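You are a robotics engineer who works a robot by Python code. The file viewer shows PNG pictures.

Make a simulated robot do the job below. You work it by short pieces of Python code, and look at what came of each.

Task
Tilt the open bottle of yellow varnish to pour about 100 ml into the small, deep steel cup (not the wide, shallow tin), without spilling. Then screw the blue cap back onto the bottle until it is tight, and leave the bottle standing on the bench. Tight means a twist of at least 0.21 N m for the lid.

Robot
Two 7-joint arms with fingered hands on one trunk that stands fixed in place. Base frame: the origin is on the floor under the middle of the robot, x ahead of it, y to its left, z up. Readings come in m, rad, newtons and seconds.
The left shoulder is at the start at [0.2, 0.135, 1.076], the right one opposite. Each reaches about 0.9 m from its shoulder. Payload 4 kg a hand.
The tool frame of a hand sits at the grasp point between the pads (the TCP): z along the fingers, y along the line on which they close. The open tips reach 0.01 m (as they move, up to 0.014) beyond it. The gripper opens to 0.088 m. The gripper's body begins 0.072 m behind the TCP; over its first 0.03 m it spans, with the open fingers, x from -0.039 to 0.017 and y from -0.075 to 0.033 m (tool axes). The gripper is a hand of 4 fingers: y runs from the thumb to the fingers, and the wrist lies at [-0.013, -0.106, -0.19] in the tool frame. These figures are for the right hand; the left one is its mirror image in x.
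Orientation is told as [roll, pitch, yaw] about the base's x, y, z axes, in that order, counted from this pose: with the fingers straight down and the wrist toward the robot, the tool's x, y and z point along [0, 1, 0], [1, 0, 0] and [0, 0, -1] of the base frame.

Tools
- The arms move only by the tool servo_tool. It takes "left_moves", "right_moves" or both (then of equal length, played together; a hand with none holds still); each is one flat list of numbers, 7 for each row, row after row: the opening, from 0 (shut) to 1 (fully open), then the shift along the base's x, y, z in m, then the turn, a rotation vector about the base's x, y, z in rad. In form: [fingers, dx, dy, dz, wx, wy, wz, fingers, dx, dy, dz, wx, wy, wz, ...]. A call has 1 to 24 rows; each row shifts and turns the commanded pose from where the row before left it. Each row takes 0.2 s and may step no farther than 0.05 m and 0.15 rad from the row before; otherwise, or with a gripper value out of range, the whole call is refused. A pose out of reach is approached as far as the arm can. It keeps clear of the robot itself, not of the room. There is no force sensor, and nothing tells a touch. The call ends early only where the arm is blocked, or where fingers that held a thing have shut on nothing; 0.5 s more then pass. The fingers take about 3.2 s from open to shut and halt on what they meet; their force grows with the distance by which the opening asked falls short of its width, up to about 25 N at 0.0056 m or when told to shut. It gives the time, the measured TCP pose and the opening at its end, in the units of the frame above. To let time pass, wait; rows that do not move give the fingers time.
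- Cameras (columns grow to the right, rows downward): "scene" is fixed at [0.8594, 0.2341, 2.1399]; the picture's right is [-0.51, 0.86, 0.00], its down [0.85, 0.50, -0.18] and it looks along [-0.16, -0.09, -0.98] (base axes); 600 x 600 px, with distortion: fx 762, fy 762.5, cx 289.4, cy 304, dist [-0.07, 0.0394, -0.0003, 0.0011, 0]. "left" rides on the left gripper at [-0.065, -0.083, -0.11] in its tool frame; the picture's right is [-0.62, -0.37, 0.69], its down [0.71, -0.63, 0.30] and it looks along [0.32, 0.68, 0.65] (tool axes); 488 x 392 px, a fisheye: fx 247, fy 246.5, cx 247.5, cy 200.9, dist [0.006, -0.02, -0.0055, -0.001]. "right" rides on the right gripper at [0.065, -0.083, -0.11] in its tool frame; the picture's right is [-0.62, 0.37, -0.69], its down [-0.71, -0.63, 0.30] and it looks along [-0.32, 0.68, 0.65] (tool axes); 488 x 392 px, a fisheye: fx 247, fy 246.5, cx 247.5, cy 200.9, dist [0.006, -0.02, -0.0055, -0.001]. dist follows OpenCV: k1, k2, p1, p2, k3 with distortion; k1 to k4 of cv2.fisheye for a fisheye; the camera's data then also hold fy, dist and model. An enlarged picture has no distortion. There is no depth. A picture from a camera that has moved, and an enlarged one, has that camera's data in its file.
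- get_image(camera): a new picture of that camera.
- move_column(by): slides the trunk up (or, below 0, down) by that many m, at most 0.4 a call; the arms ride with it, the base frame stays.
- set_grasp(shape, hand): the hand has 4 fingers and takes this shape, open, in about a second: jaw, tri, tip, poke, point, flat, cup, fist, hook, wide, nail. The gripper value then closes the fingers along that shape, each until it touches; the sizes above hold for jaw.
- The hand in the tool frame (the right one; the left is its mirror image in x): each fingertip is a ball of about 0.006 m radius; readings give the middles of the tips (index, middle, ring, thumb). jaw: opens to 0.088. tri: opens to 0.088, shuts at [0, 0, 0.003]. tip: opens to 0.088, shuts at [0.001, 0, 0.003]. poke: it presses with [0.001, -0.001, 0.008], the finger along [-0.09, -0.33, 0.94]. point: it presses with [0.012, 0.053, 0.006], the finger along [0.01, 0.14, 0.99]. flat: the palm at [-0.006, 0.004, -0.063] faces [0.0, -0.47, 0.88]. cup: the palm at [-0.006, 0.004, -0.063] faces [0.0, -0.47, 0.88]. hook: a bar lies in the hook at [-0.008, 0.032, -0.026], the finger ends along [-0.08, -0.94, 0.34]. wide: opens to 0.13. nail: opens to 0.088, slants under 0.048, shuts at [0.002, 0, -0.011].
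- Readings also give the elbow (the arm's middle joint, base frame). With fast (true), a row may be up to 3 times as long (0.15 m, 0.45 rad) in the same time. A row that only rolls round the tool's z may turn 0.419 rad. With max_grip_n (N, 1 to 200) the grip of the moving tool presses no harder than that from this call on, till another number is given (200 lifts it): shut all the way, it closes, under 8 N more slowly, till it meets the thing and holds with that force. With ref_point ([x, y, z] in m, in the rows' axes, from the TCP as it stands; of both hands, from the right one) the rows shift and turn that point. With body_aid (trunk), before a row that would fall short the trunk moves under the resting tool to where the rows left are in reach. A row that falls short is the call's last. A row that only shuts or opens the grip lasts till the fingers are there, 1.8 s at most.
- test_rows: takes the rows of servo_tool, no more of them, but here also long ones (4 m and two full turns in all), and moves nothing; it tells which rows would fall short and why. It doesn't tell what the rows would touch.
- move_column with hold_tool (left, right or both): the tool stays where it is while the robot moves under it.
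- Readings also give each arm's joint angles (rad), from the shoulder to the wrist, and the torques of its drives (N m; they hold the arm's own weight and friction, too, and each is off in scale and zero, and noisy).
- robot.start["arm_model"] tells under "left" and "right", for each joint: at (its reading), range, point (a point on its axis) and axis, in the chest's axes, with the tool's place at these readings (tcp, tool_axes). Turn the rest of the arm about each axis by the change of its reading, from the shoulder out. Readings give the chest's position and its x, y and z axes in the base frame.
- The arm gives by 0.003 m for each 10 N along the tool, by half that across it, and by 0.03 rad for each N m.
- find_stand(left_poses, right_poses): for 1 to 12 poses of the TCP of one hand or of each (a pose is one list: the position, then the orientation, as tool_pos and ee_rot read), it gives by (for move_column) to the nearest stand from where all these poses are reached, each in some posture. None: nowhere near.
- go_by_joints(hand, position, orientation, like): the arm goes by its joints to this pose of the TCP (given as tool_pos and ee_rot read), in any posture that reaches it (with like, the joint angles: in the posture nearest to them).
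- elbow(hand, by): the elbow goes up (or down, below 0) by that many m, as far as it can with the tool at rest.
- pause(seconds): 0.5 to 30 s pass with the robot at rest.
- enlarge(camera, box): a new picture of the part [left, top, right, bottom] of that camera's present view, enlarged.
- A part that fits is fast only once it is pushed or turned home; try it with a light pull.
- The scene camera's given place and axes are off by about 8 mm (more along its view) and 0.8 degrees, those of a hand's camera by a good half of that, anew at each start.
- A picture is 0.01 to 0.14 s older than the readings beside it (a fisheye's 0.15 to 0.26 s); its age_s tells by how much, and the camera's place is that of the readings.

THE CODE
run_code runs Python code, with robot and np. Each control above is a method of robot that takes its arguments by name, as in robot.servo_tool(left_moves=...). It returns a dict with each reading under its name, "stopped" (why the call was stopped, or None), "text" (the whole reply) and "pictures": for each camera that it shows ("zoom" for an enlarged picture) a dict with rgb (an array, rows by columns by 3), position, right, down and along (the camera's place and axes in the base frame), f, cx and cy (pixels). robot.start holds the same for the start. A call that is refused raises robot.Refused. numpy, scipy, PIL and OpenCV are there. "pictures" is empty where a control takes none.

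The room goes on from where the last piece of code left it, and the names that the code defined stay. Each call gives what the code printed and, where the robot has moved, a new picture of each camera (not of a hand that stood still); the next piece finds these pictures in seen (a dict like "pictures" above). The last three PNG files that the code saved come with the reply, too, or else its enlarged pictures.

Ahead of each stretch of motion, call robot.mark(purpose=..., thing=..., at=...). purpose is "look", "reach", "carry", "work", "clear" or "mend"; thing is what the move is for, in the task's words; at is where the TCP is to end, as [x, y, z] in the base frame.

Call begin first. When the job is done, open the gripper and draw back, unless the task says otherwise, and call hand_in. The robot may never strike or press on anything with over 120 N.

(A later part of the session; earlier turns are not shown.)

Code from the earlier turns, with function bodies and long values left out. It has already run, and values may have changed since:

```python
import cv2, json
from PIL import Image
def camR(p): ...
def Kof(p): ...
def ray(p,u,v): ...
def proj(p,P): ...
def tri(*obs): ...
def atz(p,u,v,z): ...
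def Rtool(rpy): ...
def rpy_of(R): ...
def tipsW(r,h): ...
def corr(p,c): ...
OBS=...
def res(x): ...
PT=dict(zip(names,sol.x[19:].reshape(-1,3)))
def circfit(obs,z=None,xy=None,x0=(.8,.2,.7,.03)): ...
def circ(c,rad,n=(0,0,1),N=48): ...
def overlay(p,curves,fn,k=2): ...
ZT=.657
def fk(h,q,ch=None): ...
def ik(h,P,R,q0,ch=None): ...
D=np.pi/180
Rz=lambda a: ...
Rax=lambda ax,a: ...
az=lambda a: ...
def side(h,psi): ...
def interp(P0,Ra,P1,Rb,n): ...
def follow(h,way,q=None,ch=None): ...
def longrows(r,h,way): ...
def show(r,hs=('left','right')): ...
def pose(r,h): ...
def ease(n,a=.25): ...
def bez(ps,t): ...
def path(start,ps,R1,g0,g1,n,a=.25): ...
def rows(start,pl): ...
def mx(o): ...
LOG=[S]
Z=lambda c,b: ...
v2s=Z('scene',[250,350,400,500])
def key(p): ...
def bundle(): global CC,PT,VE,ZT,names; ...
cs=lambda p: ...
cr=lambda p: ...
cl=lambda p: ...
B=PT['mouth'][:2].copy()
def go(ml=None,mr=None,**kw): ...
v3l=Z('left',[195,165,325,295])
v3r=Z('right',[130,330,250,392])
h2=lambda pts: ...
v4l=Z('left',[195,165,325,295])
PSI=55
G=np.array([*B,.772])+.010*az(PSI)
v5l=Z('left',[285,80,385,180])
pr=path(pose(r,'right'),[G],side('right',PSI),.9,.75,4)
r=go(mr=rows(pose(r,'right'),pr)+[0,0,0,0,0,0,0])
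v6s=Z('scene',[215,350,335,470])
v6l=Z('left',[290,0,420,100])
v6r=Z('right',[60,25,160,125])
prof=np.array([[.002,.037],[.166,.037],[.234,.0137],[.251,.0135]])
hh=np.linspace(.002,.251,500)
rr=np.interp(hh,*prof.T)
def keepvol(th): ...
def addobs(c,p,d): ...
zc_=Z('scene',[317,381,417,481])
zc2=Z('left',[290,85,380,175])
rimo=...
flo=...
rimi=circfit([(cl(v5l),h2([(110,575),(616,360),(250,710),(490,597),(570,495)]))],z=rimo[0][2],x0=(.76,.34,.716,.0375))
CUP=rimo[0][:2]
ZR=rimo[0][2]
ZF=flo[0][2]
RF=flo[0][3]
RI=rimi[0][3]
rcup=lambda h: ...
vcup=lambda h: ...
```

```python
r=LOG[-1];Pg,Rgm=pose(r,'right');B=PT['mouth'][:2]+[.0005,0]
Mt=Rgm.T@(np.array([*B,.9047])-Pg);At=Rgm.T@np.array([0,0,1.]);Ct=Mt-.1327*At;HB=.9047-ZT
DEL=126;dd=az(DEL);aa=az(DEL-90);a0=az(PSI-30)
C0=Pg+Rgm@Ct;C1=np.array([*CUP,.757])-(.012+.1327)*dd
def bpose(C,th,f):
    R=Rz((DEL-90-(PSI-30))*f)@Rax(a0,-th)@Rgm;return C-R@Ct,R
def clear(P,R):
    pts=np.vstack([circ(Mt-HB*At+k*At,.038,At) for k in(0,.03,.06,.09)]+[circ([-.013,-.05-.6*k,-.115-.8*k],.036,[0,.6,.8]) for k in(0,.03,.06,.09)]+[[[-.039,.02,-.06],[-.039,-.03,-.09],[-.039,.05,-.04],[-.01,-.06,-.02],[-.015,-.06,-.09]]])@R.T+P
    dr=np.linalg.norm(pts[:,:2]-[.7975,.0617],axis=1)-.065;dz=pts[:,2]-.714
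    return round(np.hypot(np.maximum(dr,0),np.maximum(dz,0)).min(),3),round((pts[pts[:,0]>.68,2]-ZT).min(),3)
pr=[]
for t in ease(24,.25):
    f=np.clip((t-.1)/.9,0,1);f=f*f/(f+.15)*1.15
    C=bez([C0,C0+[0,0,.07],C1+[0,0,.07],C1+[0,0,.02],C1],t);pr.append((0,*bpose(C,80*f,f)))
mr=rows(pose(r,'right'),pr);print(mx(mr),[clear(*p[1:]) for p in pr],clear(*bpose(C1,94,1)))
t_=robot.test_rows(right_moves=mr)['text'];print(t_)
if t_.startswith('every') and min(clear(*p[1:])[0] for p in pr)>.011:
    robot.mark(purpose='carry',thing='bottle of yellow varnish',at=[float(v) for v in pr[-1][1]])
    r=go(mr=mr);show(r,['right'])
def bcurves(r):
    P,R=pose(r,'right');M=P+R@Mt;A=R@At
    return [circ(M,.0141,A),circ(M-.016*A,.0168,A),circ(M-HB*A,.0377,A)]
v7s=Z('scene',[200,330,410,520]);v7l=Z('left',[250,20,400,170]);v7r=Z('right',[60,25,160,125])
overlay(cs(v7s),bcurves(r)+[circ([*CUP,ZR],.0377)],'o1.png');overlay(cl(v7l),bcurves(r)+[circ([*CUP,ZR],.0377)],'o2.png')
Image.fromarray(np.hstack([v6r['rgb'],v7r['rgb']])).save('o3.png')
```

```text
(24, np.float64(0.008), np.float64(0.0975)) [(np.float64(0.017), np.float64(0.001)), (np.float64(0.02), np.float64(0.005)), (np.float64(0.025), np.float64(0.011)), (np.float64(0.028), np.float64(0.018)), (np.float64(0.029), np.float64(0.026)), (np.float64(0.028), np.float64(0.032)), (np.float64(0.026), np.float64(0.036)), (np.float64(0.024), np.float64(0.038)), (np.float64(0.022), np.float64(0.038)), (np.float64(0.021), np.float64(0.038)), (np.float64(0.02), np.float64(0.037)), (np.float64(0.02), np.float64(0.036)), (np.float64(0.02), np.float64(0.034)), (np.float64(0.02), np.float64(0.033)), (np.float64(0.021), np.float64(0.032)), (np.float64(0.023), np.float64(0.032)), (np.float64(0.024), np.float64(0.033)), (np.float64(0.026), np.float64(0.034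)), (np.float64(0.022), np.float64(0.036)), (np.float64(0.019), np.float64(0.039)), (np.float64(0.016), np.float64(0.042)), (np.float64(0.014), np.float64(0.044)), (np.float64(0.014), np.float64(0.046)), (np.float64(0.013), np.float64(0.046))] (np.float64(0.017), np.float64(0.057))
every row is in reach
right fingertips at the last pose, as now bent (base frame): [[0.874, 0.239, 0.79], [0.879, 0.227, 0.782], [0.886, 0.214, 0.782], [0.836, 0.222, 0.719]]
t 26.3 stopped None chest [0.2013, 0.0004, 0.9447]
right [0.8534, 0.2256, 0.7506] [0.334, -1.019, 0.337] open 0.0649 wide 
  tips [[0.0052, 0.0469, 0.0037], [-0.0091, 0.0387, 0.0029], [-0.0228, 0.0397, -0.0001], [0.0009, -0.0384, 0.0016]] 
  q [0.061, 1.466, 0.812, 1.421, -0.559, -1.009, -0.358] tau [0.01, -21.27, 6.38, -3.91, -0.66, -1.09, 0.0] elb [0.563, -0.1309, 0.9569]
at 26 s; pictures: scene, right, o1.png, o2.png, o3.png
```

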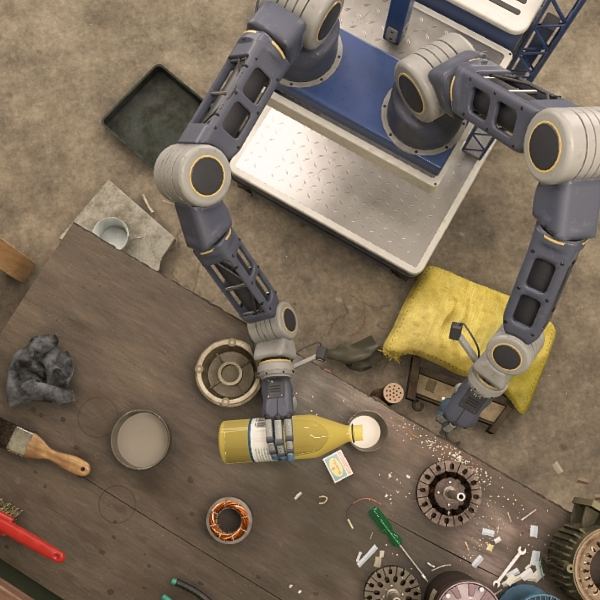

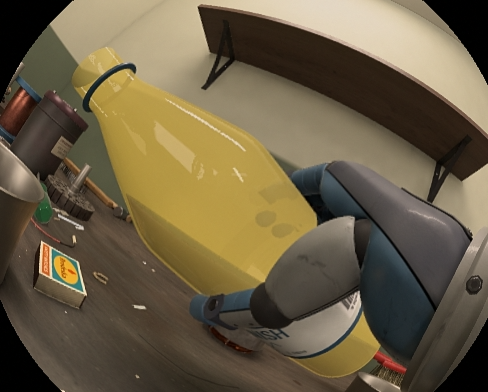

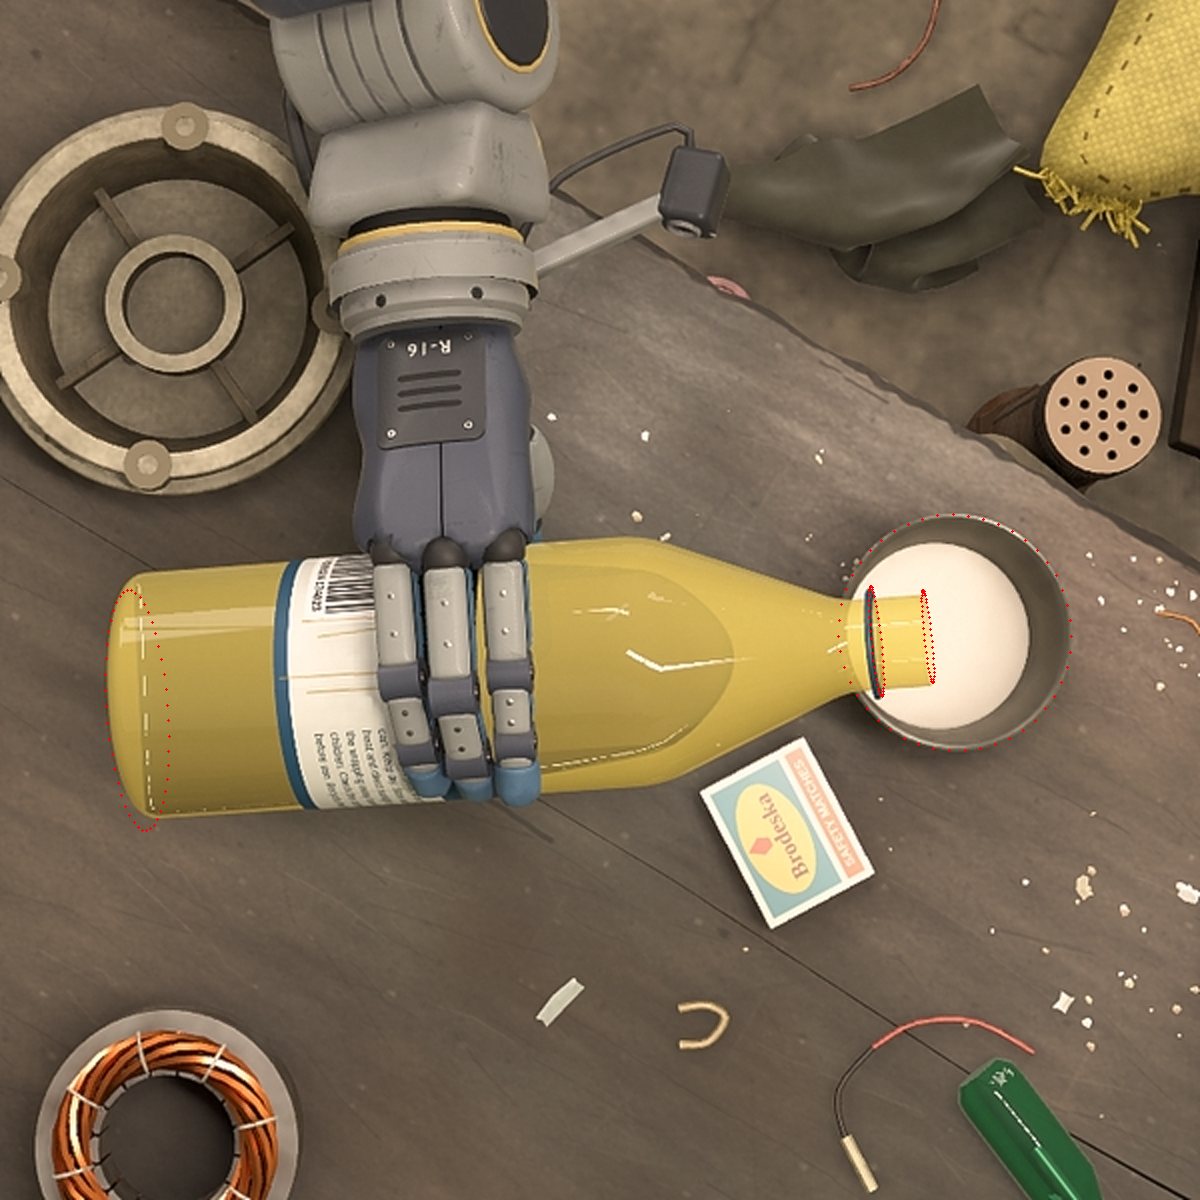

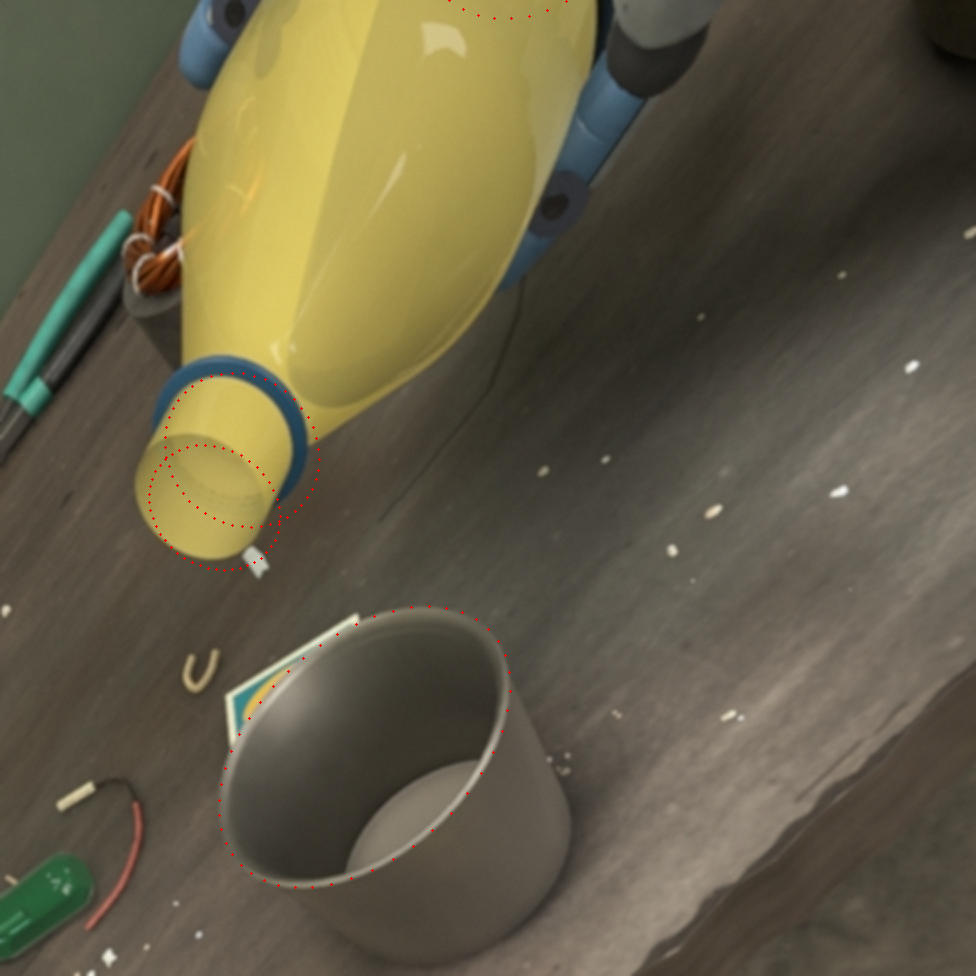

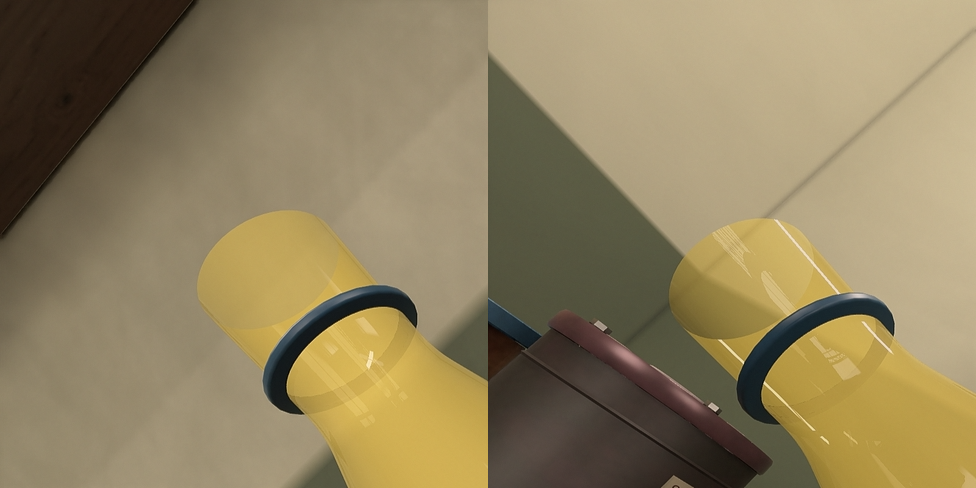

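```python
r=LOG[-1];P,R=pose(r,'right')
M,e=tri((cs(v7s),*h2([(928,641)])[0]),(cl(v7l),*h2([(205,496)])[0]));print(M,e,P+R@Mt,'tilt',np.arccos((R@At)[2])/D,'along,side',(M-[*CUP,0])@dd,(M-[*CUP,0])@aa)
def tilt(deg,n,shift=(0,0,0),hold=0):
    P,R=pose(LOG[-1],'right');w=np.diff(np.r_[0,ease(n,.3)]);o=[]
    for k in w:o+=[0,*(np.array(shift)*k),*(-aa*deg*D*k)]
    r=go(mr=[float(v) for v in o]+[0]*7*hold,ref_point=[float(v) for v in R@Ct]);P,R=pose(r,'right')
    print('t',r['t'],r['stopped'],'tilt',np.arccos((R@At)[2])/D,'mouth',P+R@Mt);return r
def look():
    global ws,wl,wr
    wl=Z('left',[270,60,390,180]);wr=Z('right',[10,40,190,220]);ws=Z('scene',[300,380,400,480])
    overlay(cl(wl),[circ([*CUP,ZF+.031],rcup(.031))],'o1.png');overlay(cs(ws),[],'o2.png',1);overlay(cr(wr),[],'o3.png')
robot.mark(purpose='work',thing='pour yellow varnish into the small steel cup',at=[float(v) for v in P])
r=tilt(7,7,shift=-.0015*aa+.001*dd);look()
```

```text
[0.7724 0.3261 0.7832] [0.0008 0.0008] [0.7712 0.3262 0.7801] tilt 80.0482972945174 along,side -0.01594521343331641 0.001851265374936341
t 28.1 None tilt 87.13278836920678 mouth [0.7666 0.3272 0.7643]
at 29 s; pictures: scene, right, o1.png, o2.png, o3.png
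```

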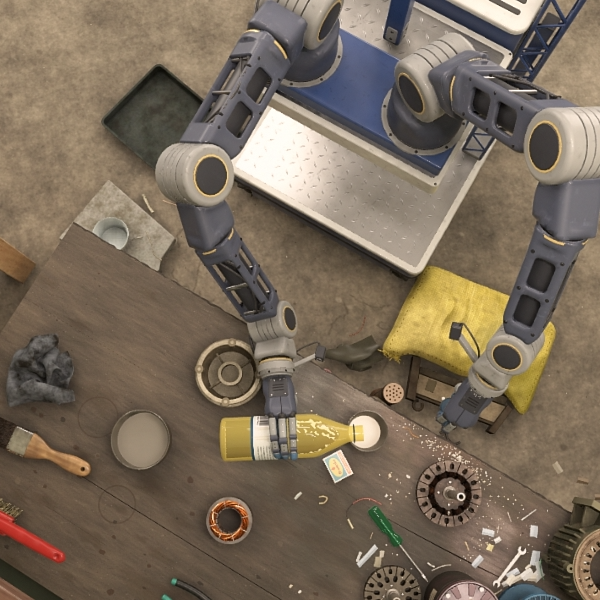

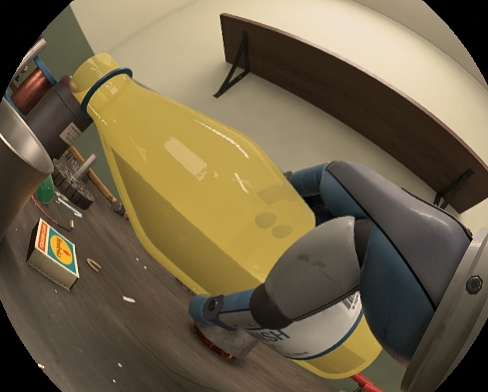

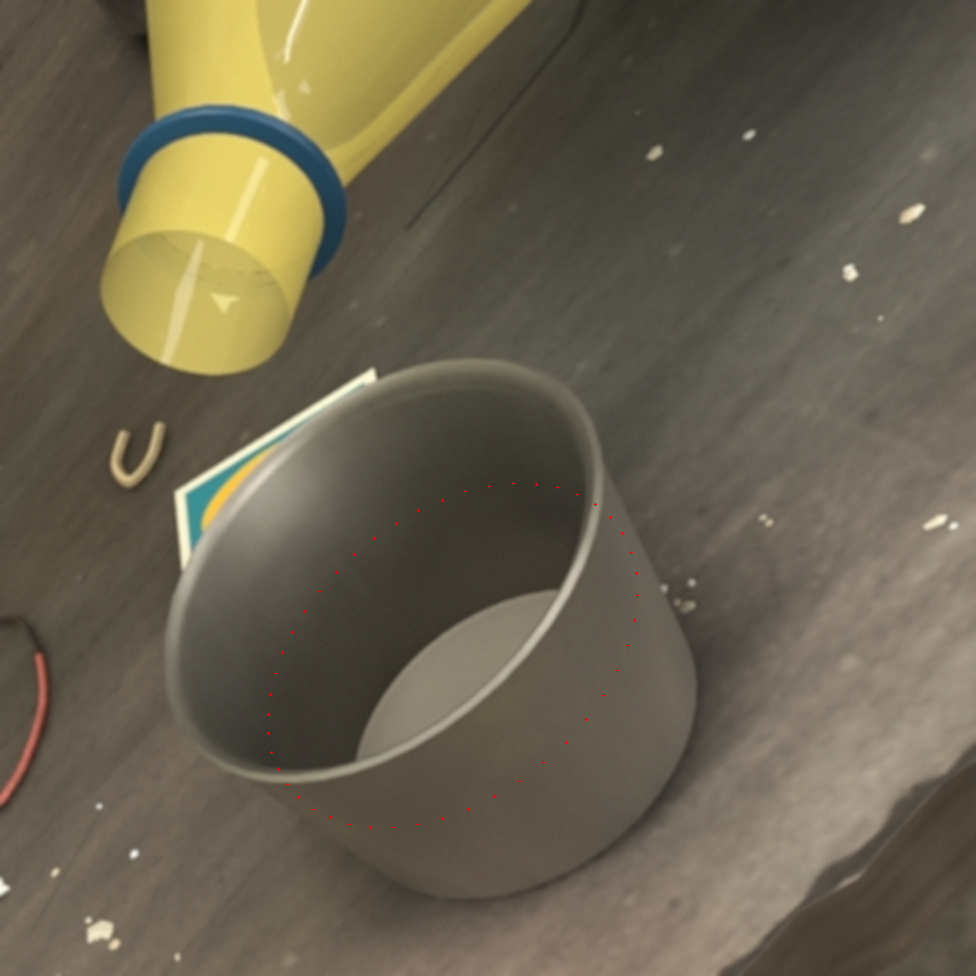

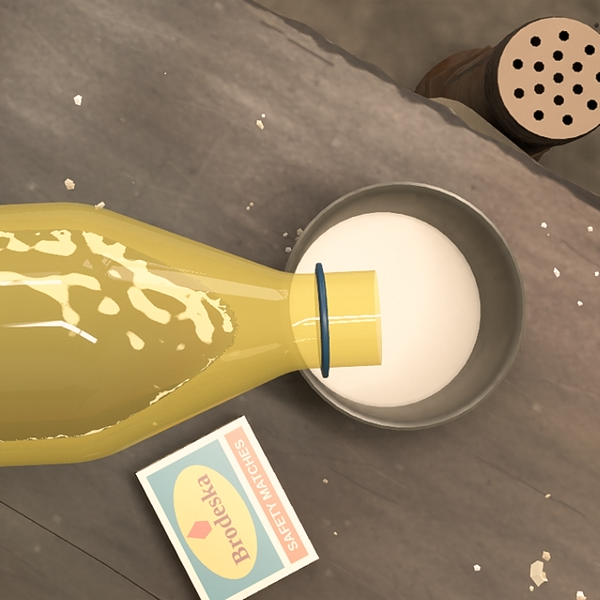

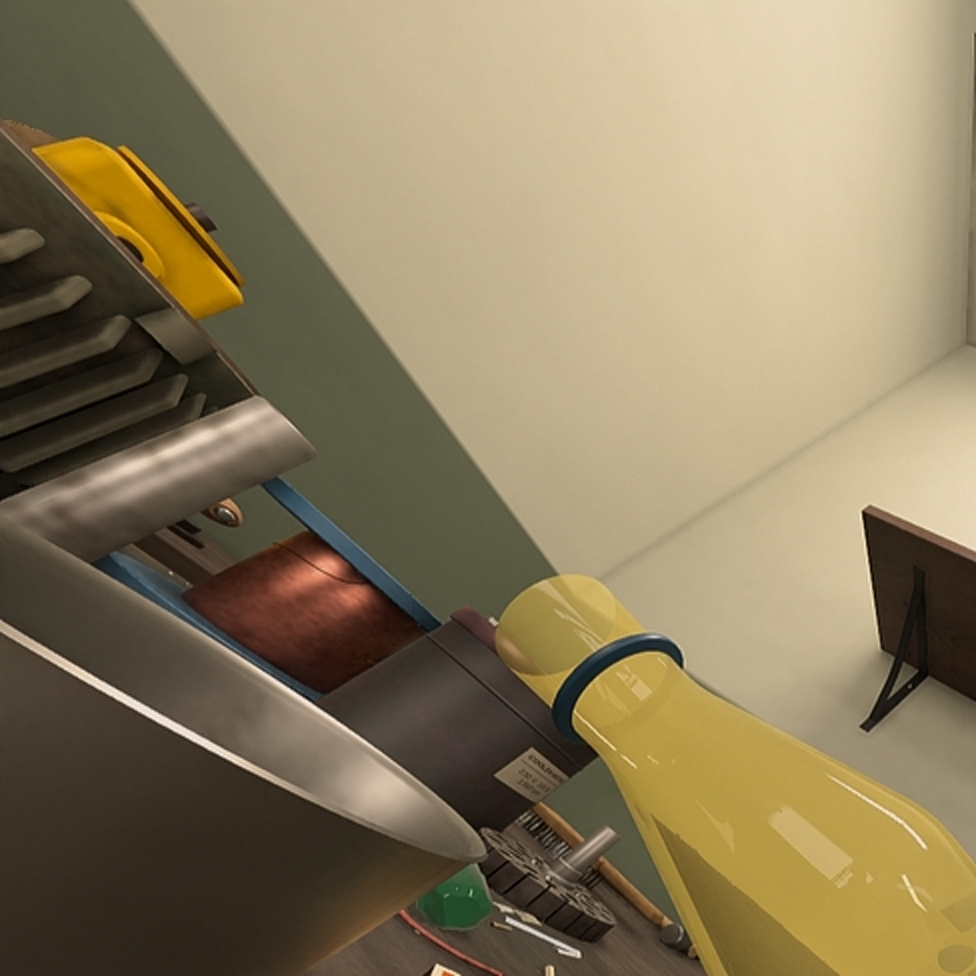

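```python
M,e=tri((cs(ws),378,317),(cl(wl),*h2([(196,303)])[0]));print(M,e,'along,side',(M-[*CUP,0])@dd,(M-[*CUP,0])@aa)
r=tilt(4,6,shift=.001*aa);look()
```

```text
[0.7716 0.3295 0.7655] [0. 0.] along,side -0.012767966017051213 0.0031693225340403515
t 30.4 None tilt 90.93981134190078 mouth [0.7669 0.3287 0.7552]
at 31 s; pictures: scene, right, o1.png, o2.png, o3.png
```

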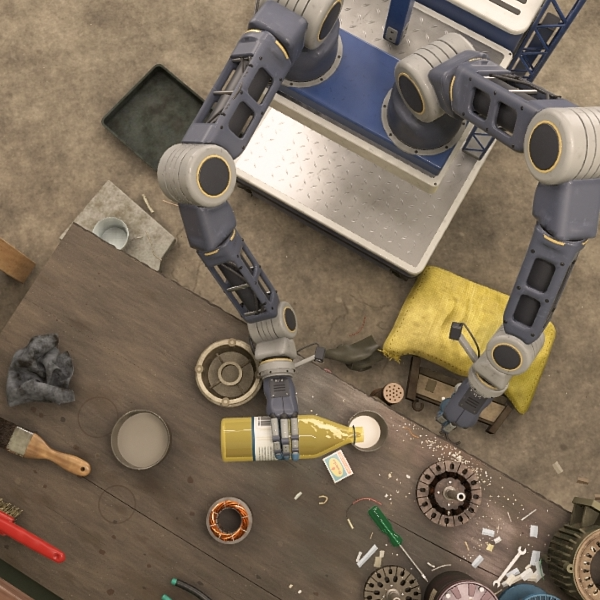

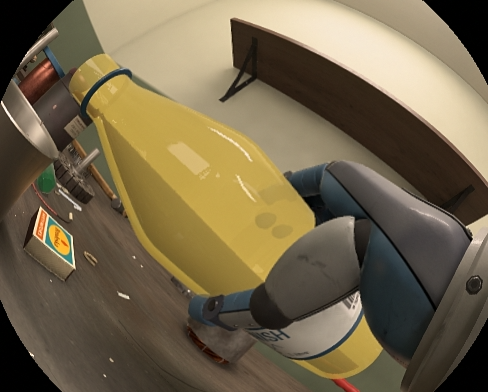

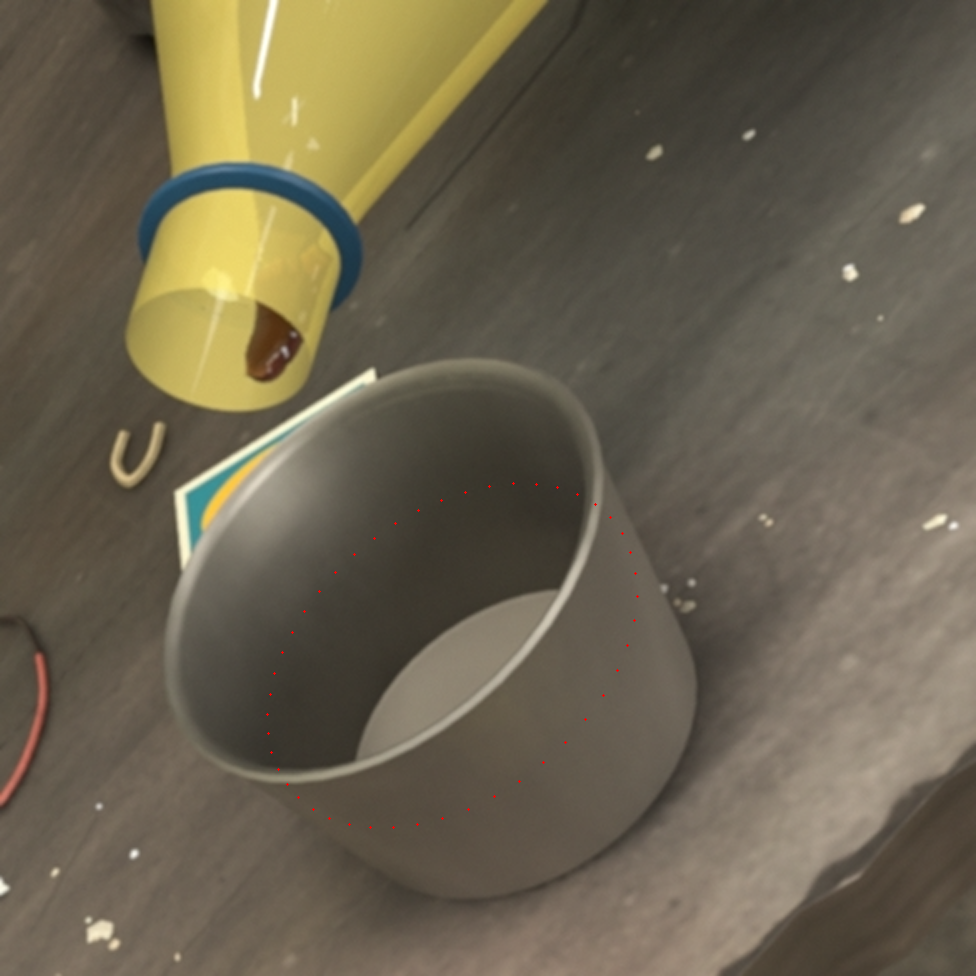

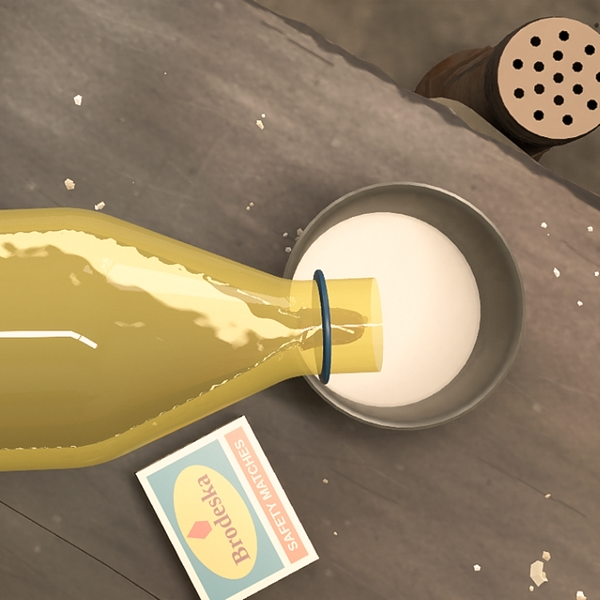

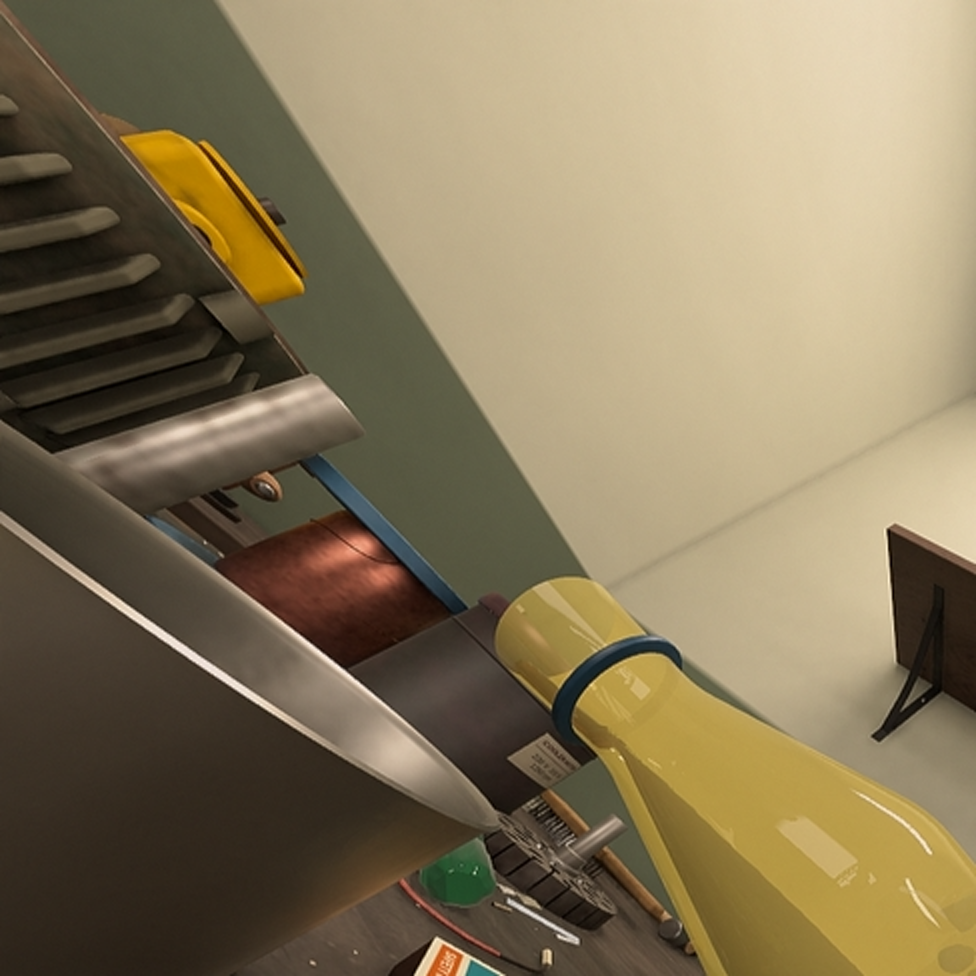

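```python
hs_=np.arange(0,.055,.00025)
def level(p):
    q=cl(p);im=cv2.GaussianBlur(p['rgb'].astype(np.float32),(0,0),1);out=[]
    for a in(-50,-40,10,20,30):
        uv=proj(q,np.c_[CUP[0]+rcup(hs_)*np.cos(a*D),CUP[1]+rcup(hs_)*np.sin(a*D),ZF+hs_]).round().astype(int)
        c=im[uv[:,1],uv[:,0]];s=(c[:,0]-c[:,1])/(c[:,0]+c[:,1]+1);k=np.where(s>.13)[0]
        out.append(hs_[k.max()] if len(k) else 0)
    return np.median(out),np.round(np.array(out)*1000,1)
FR=[]
def watch(n,dt=.5,stop=88):
    for i in range(n):
        z=robot.enlarge(camera='left',box=[270,60,390,180]);p=z['pictures']['zoom'];h,o=level(p);FR.append(p)
        print(z.get('t'),o,round(vcup(h),1))
        if vcup(h)>stop:return True
        if i<n-1:print('t',robot.pause(seconds=dt)['t'],end=' ')
    return False
r=tilt(2.2,4,shift=-.003*aa+.004*dd)
if watch(5):r=tilt(-6,3)
look();Image.fromarray(np.hstack([f['rgb'] for f in FR[::2]])).save('o3.png')
```

```text
t 34.9 None tilt 93.22052023421556 mouth [0.763  0.3294 0.749 ]
None [0.5 0.8 0.  0.  0. ] 0.0
t 35.7 None [2.5 2.5 3.3 3.  3.5] 9.0
t 36.4 None [5.  4.8 5.5 5.2 5. ] 15.1
t 37.3 None [6.2 6.8 8.  6.8 7.2] 20.5
t 38.0 None [8.8 9.2 8.8 3.8 2.8] 26.6
at 39 s; pictures: scene, right, o1.png, o2.png, o3.png
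```

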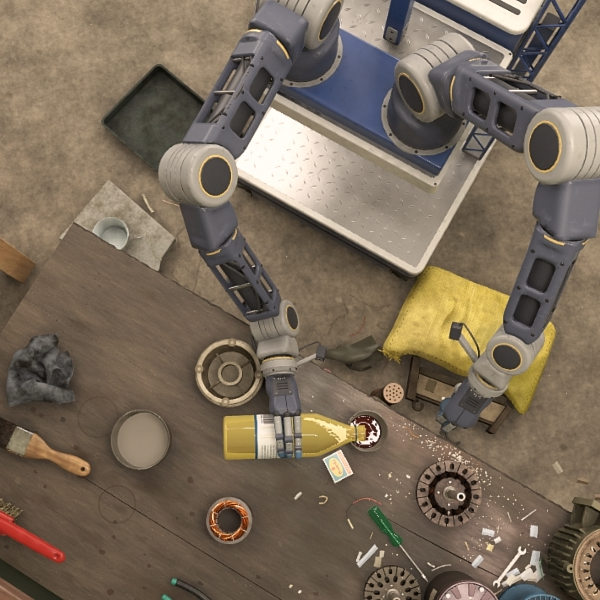

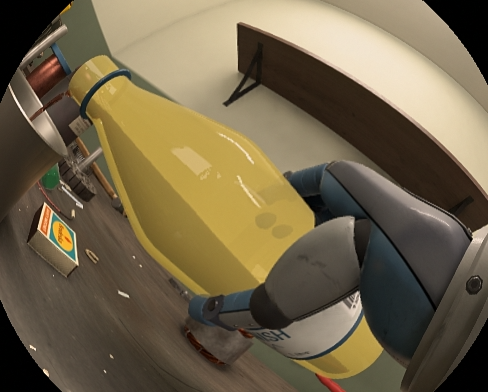

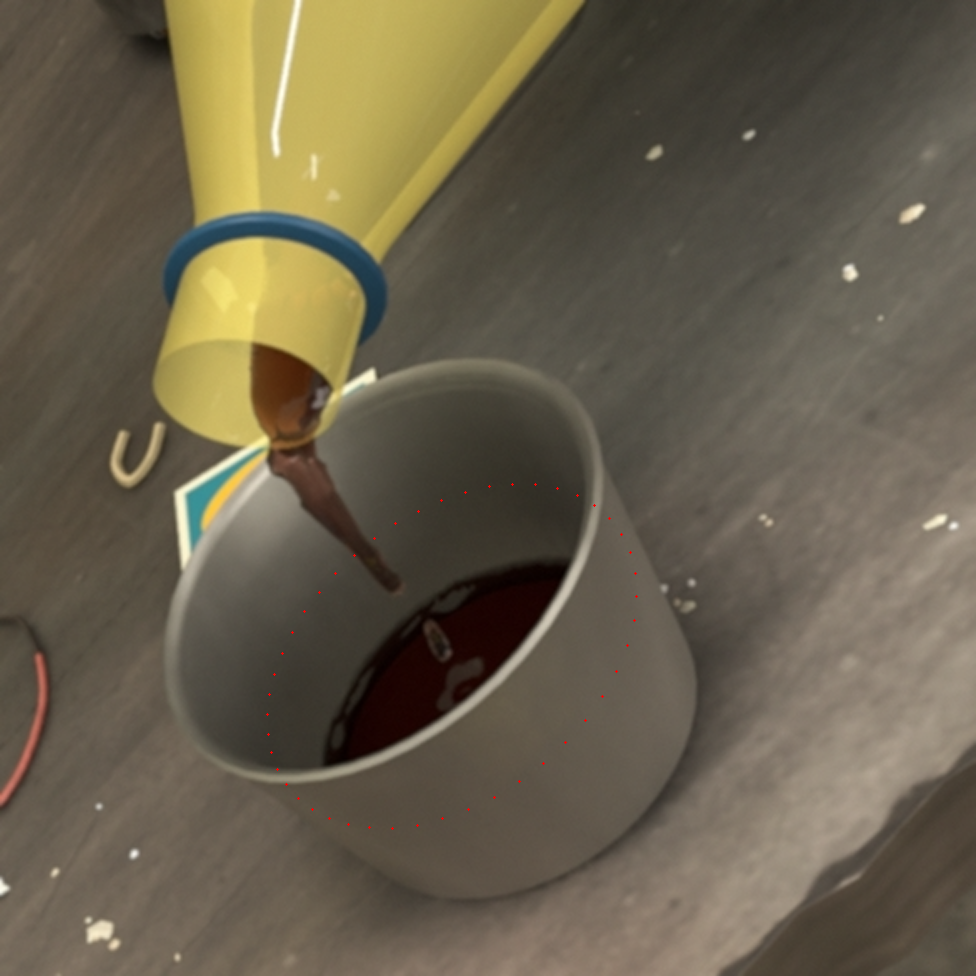

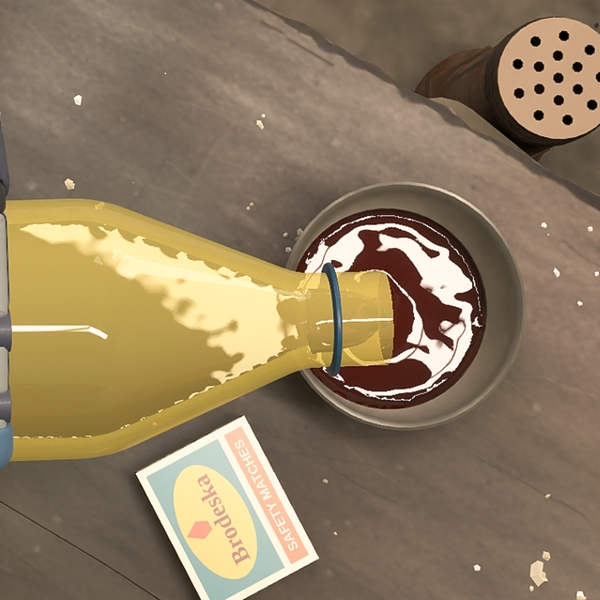

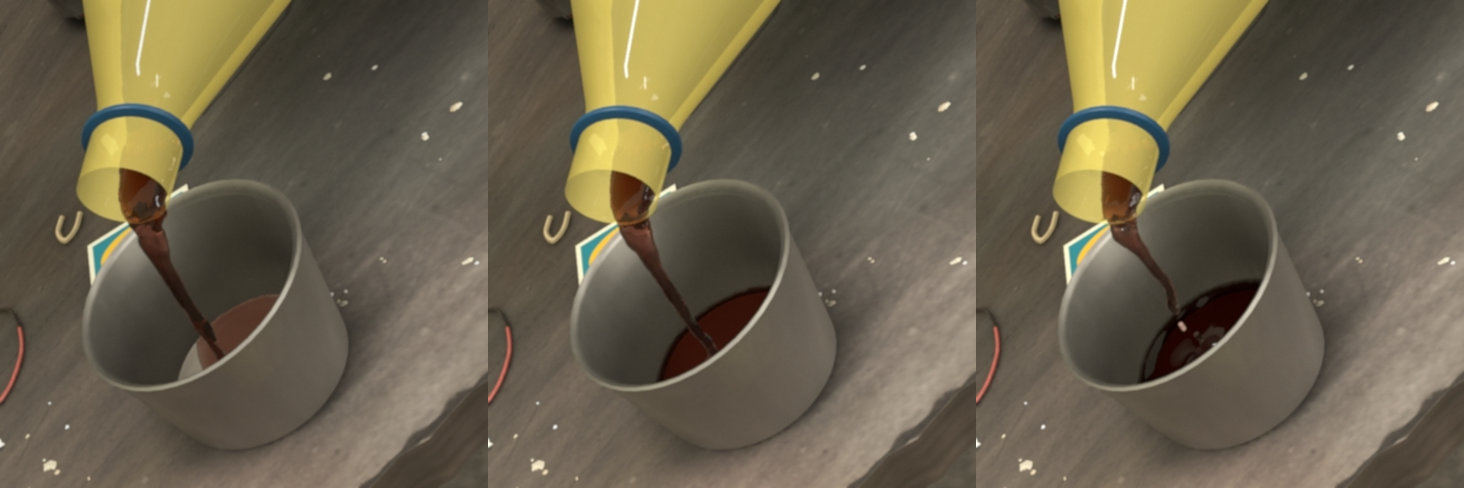

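```python
REF=cv2.GaussianBlur(FR[0]['rgb'].astype(np.float32),(0,0),1)
UV=[proj(cl(FR[0]),np.c_[CUP[0]+rcup(hs_)*np.cos(a*D),CUP[1]+rcup(hs_)*np.sin(a*D),ZF+hs_]).round().astype(int) for a in(-55,-45,20,30,40)]
def level(p):
    im=cv2.GaussianBlur(p['rgb'].astype(np.float32),(0,0),1);out=[]
    for uv in UV:
        s=im[uv[:,1],uv[:,0],1]/REF[uv[:,1],uv[:,0],1];k=np.where(s<.6)[0];out.append(hs_[k.max()] if len(k) else 0)
    return np.median(out),np.round(np.array(out)*1000,1)
for f in FR[1:]+[wl]:print(level(f)[1])
if not watch(1,stop=80):r=tilt(1.5,3)
done=watch(14,stop=98)
if done:r=tilt(-7,4)
look();Image.fromarray(np.hstack([f['rgb'] for f in FR[-5::2]])).save('o3.png')
```

```text
[0.2 2.5 3.  2.8 0. ]
[4.8 4.2 5.2 5.  5.5]
[6.8 7.  6.8 7.2 8.5]
[9.2 9.  9.2 9.5 9.2]
[ 9.2  9.   9.2  9.5 10.8]
None [14.  14.  14.5 14.  14.2] 43.1
t 42.6 None tilt 94.52844170316115 mouth [0.763  0.3292 0.7474]
None [16.  17.  16.  15.5 15.8] 49.5
t 43.4 None [17.8 18.2 18.2 18.2 18. ] 56.8
t 44.1 None [20.  20.  20.2 20.5 20.8] 63.3
t 44.8 None [21.8 22.5 22.5 22.5 21.8] 70.6
t 45.5 None [22.5 23.8 23.2 23.2 22.8] 73.1
t 46.2 None [24.  25.  24.8 24.  24.2] 76.4
t 46.9 None [25.2 26.  26.  25.8 25.8] 81.4
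t 47.6 None [26.5 27.2 27.5 26.8 27. ] 85.6
t 48.3 None [27.8 27.8 28.2 28.2 27.8] 88.1
t 49.0 None [28.2 28.5 28.5 29.  28.2] 90.7
t 49.7 None [28.8 28.5 29.  29.5 29. ] 92.4
t 50.4 None [28.8 29.  29.5 29.5 29. ] 92.4
t 51.1 None [29.2 29.5 29.5 29.5 30. ] 94.1
t 51.8 None [30.  30.2 30.2 30.2 30.5] 96.6
at 52 s; pictures: scene, o1.png, o2.png, o3.png
```

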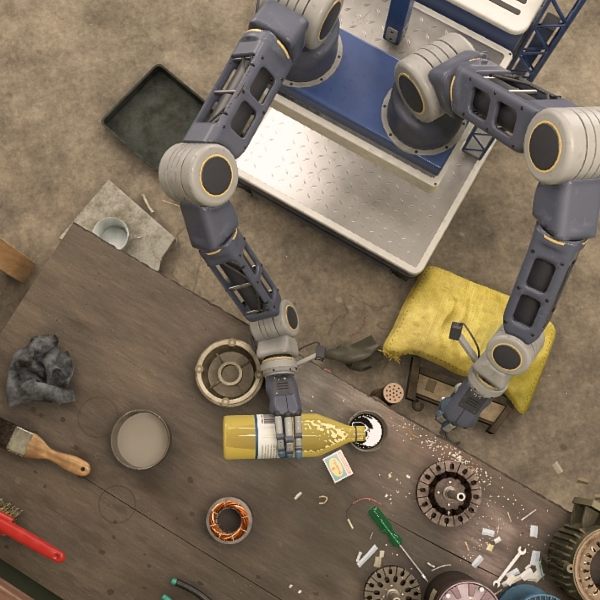

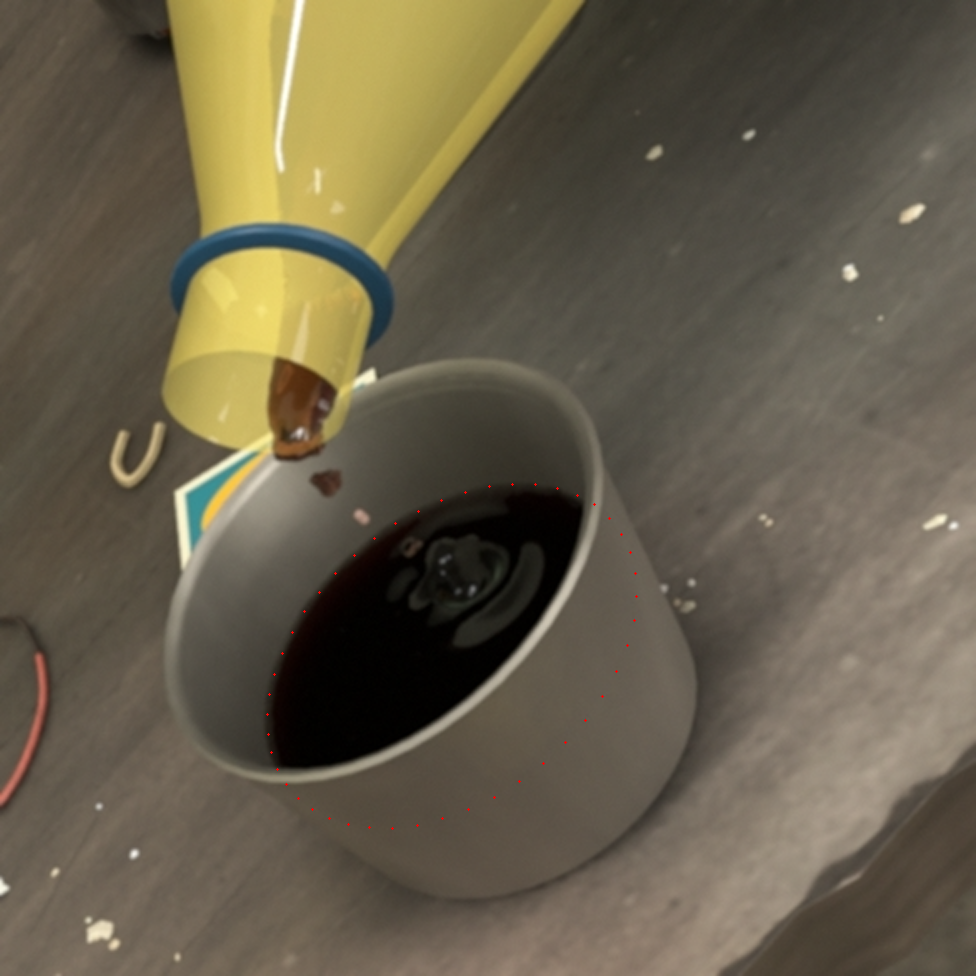

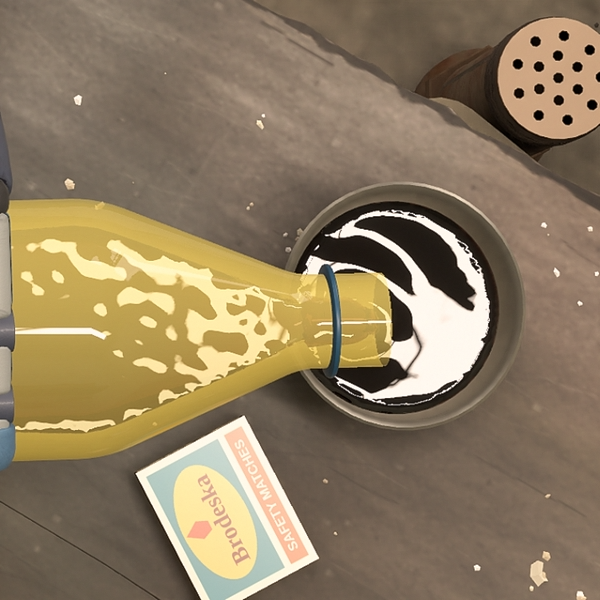

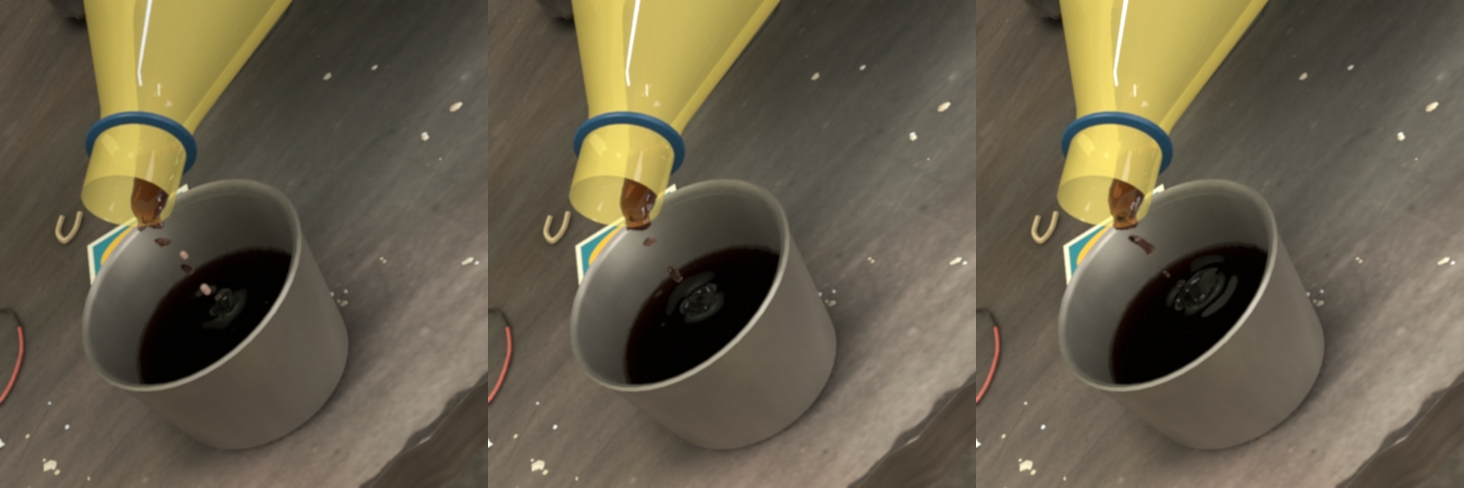

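```python
watch(3,stop=100)
r=tilt(-14.5,7,shift=[0,0,.008]);look();h,o=level(wl);print(o,vcup(h));show(r,['right'])
```

```text
None [32.8 33.  33.  33.5 33.8] 106.0
t 57.2 None tilt 80.11968354285156 mouth [0.764  0.328  0.7866]
[29.2 30.8 32.2 32.  31.8] 101.74734276872661
t 57.2 stopped None chest [0.2012, 0.0004, 0.9448]
right [0.8461, 0.2273, 0.7573] [0.336, -1.027, 0.333] open 0.0647 wide 
  tips [[0.0052, 0.0463, 0.0034], [-0.0103, 0.0378, 0.0038], [-0.0237, 0.0383, -0.0003], [0.0009, -0.0396, 0.0021]] 
  q [0.059, 1.447, 0.808, 1.45, -0.541, -1.03, -0.367] tau [0.09, -20.43, 6.2, -3.44, -0.58, -0.78, 0.04] elb [0.5632, -0.1252, 0.9635]
at 58 s; pictures: scene, right, o1.png, o2.png, o3.png
```

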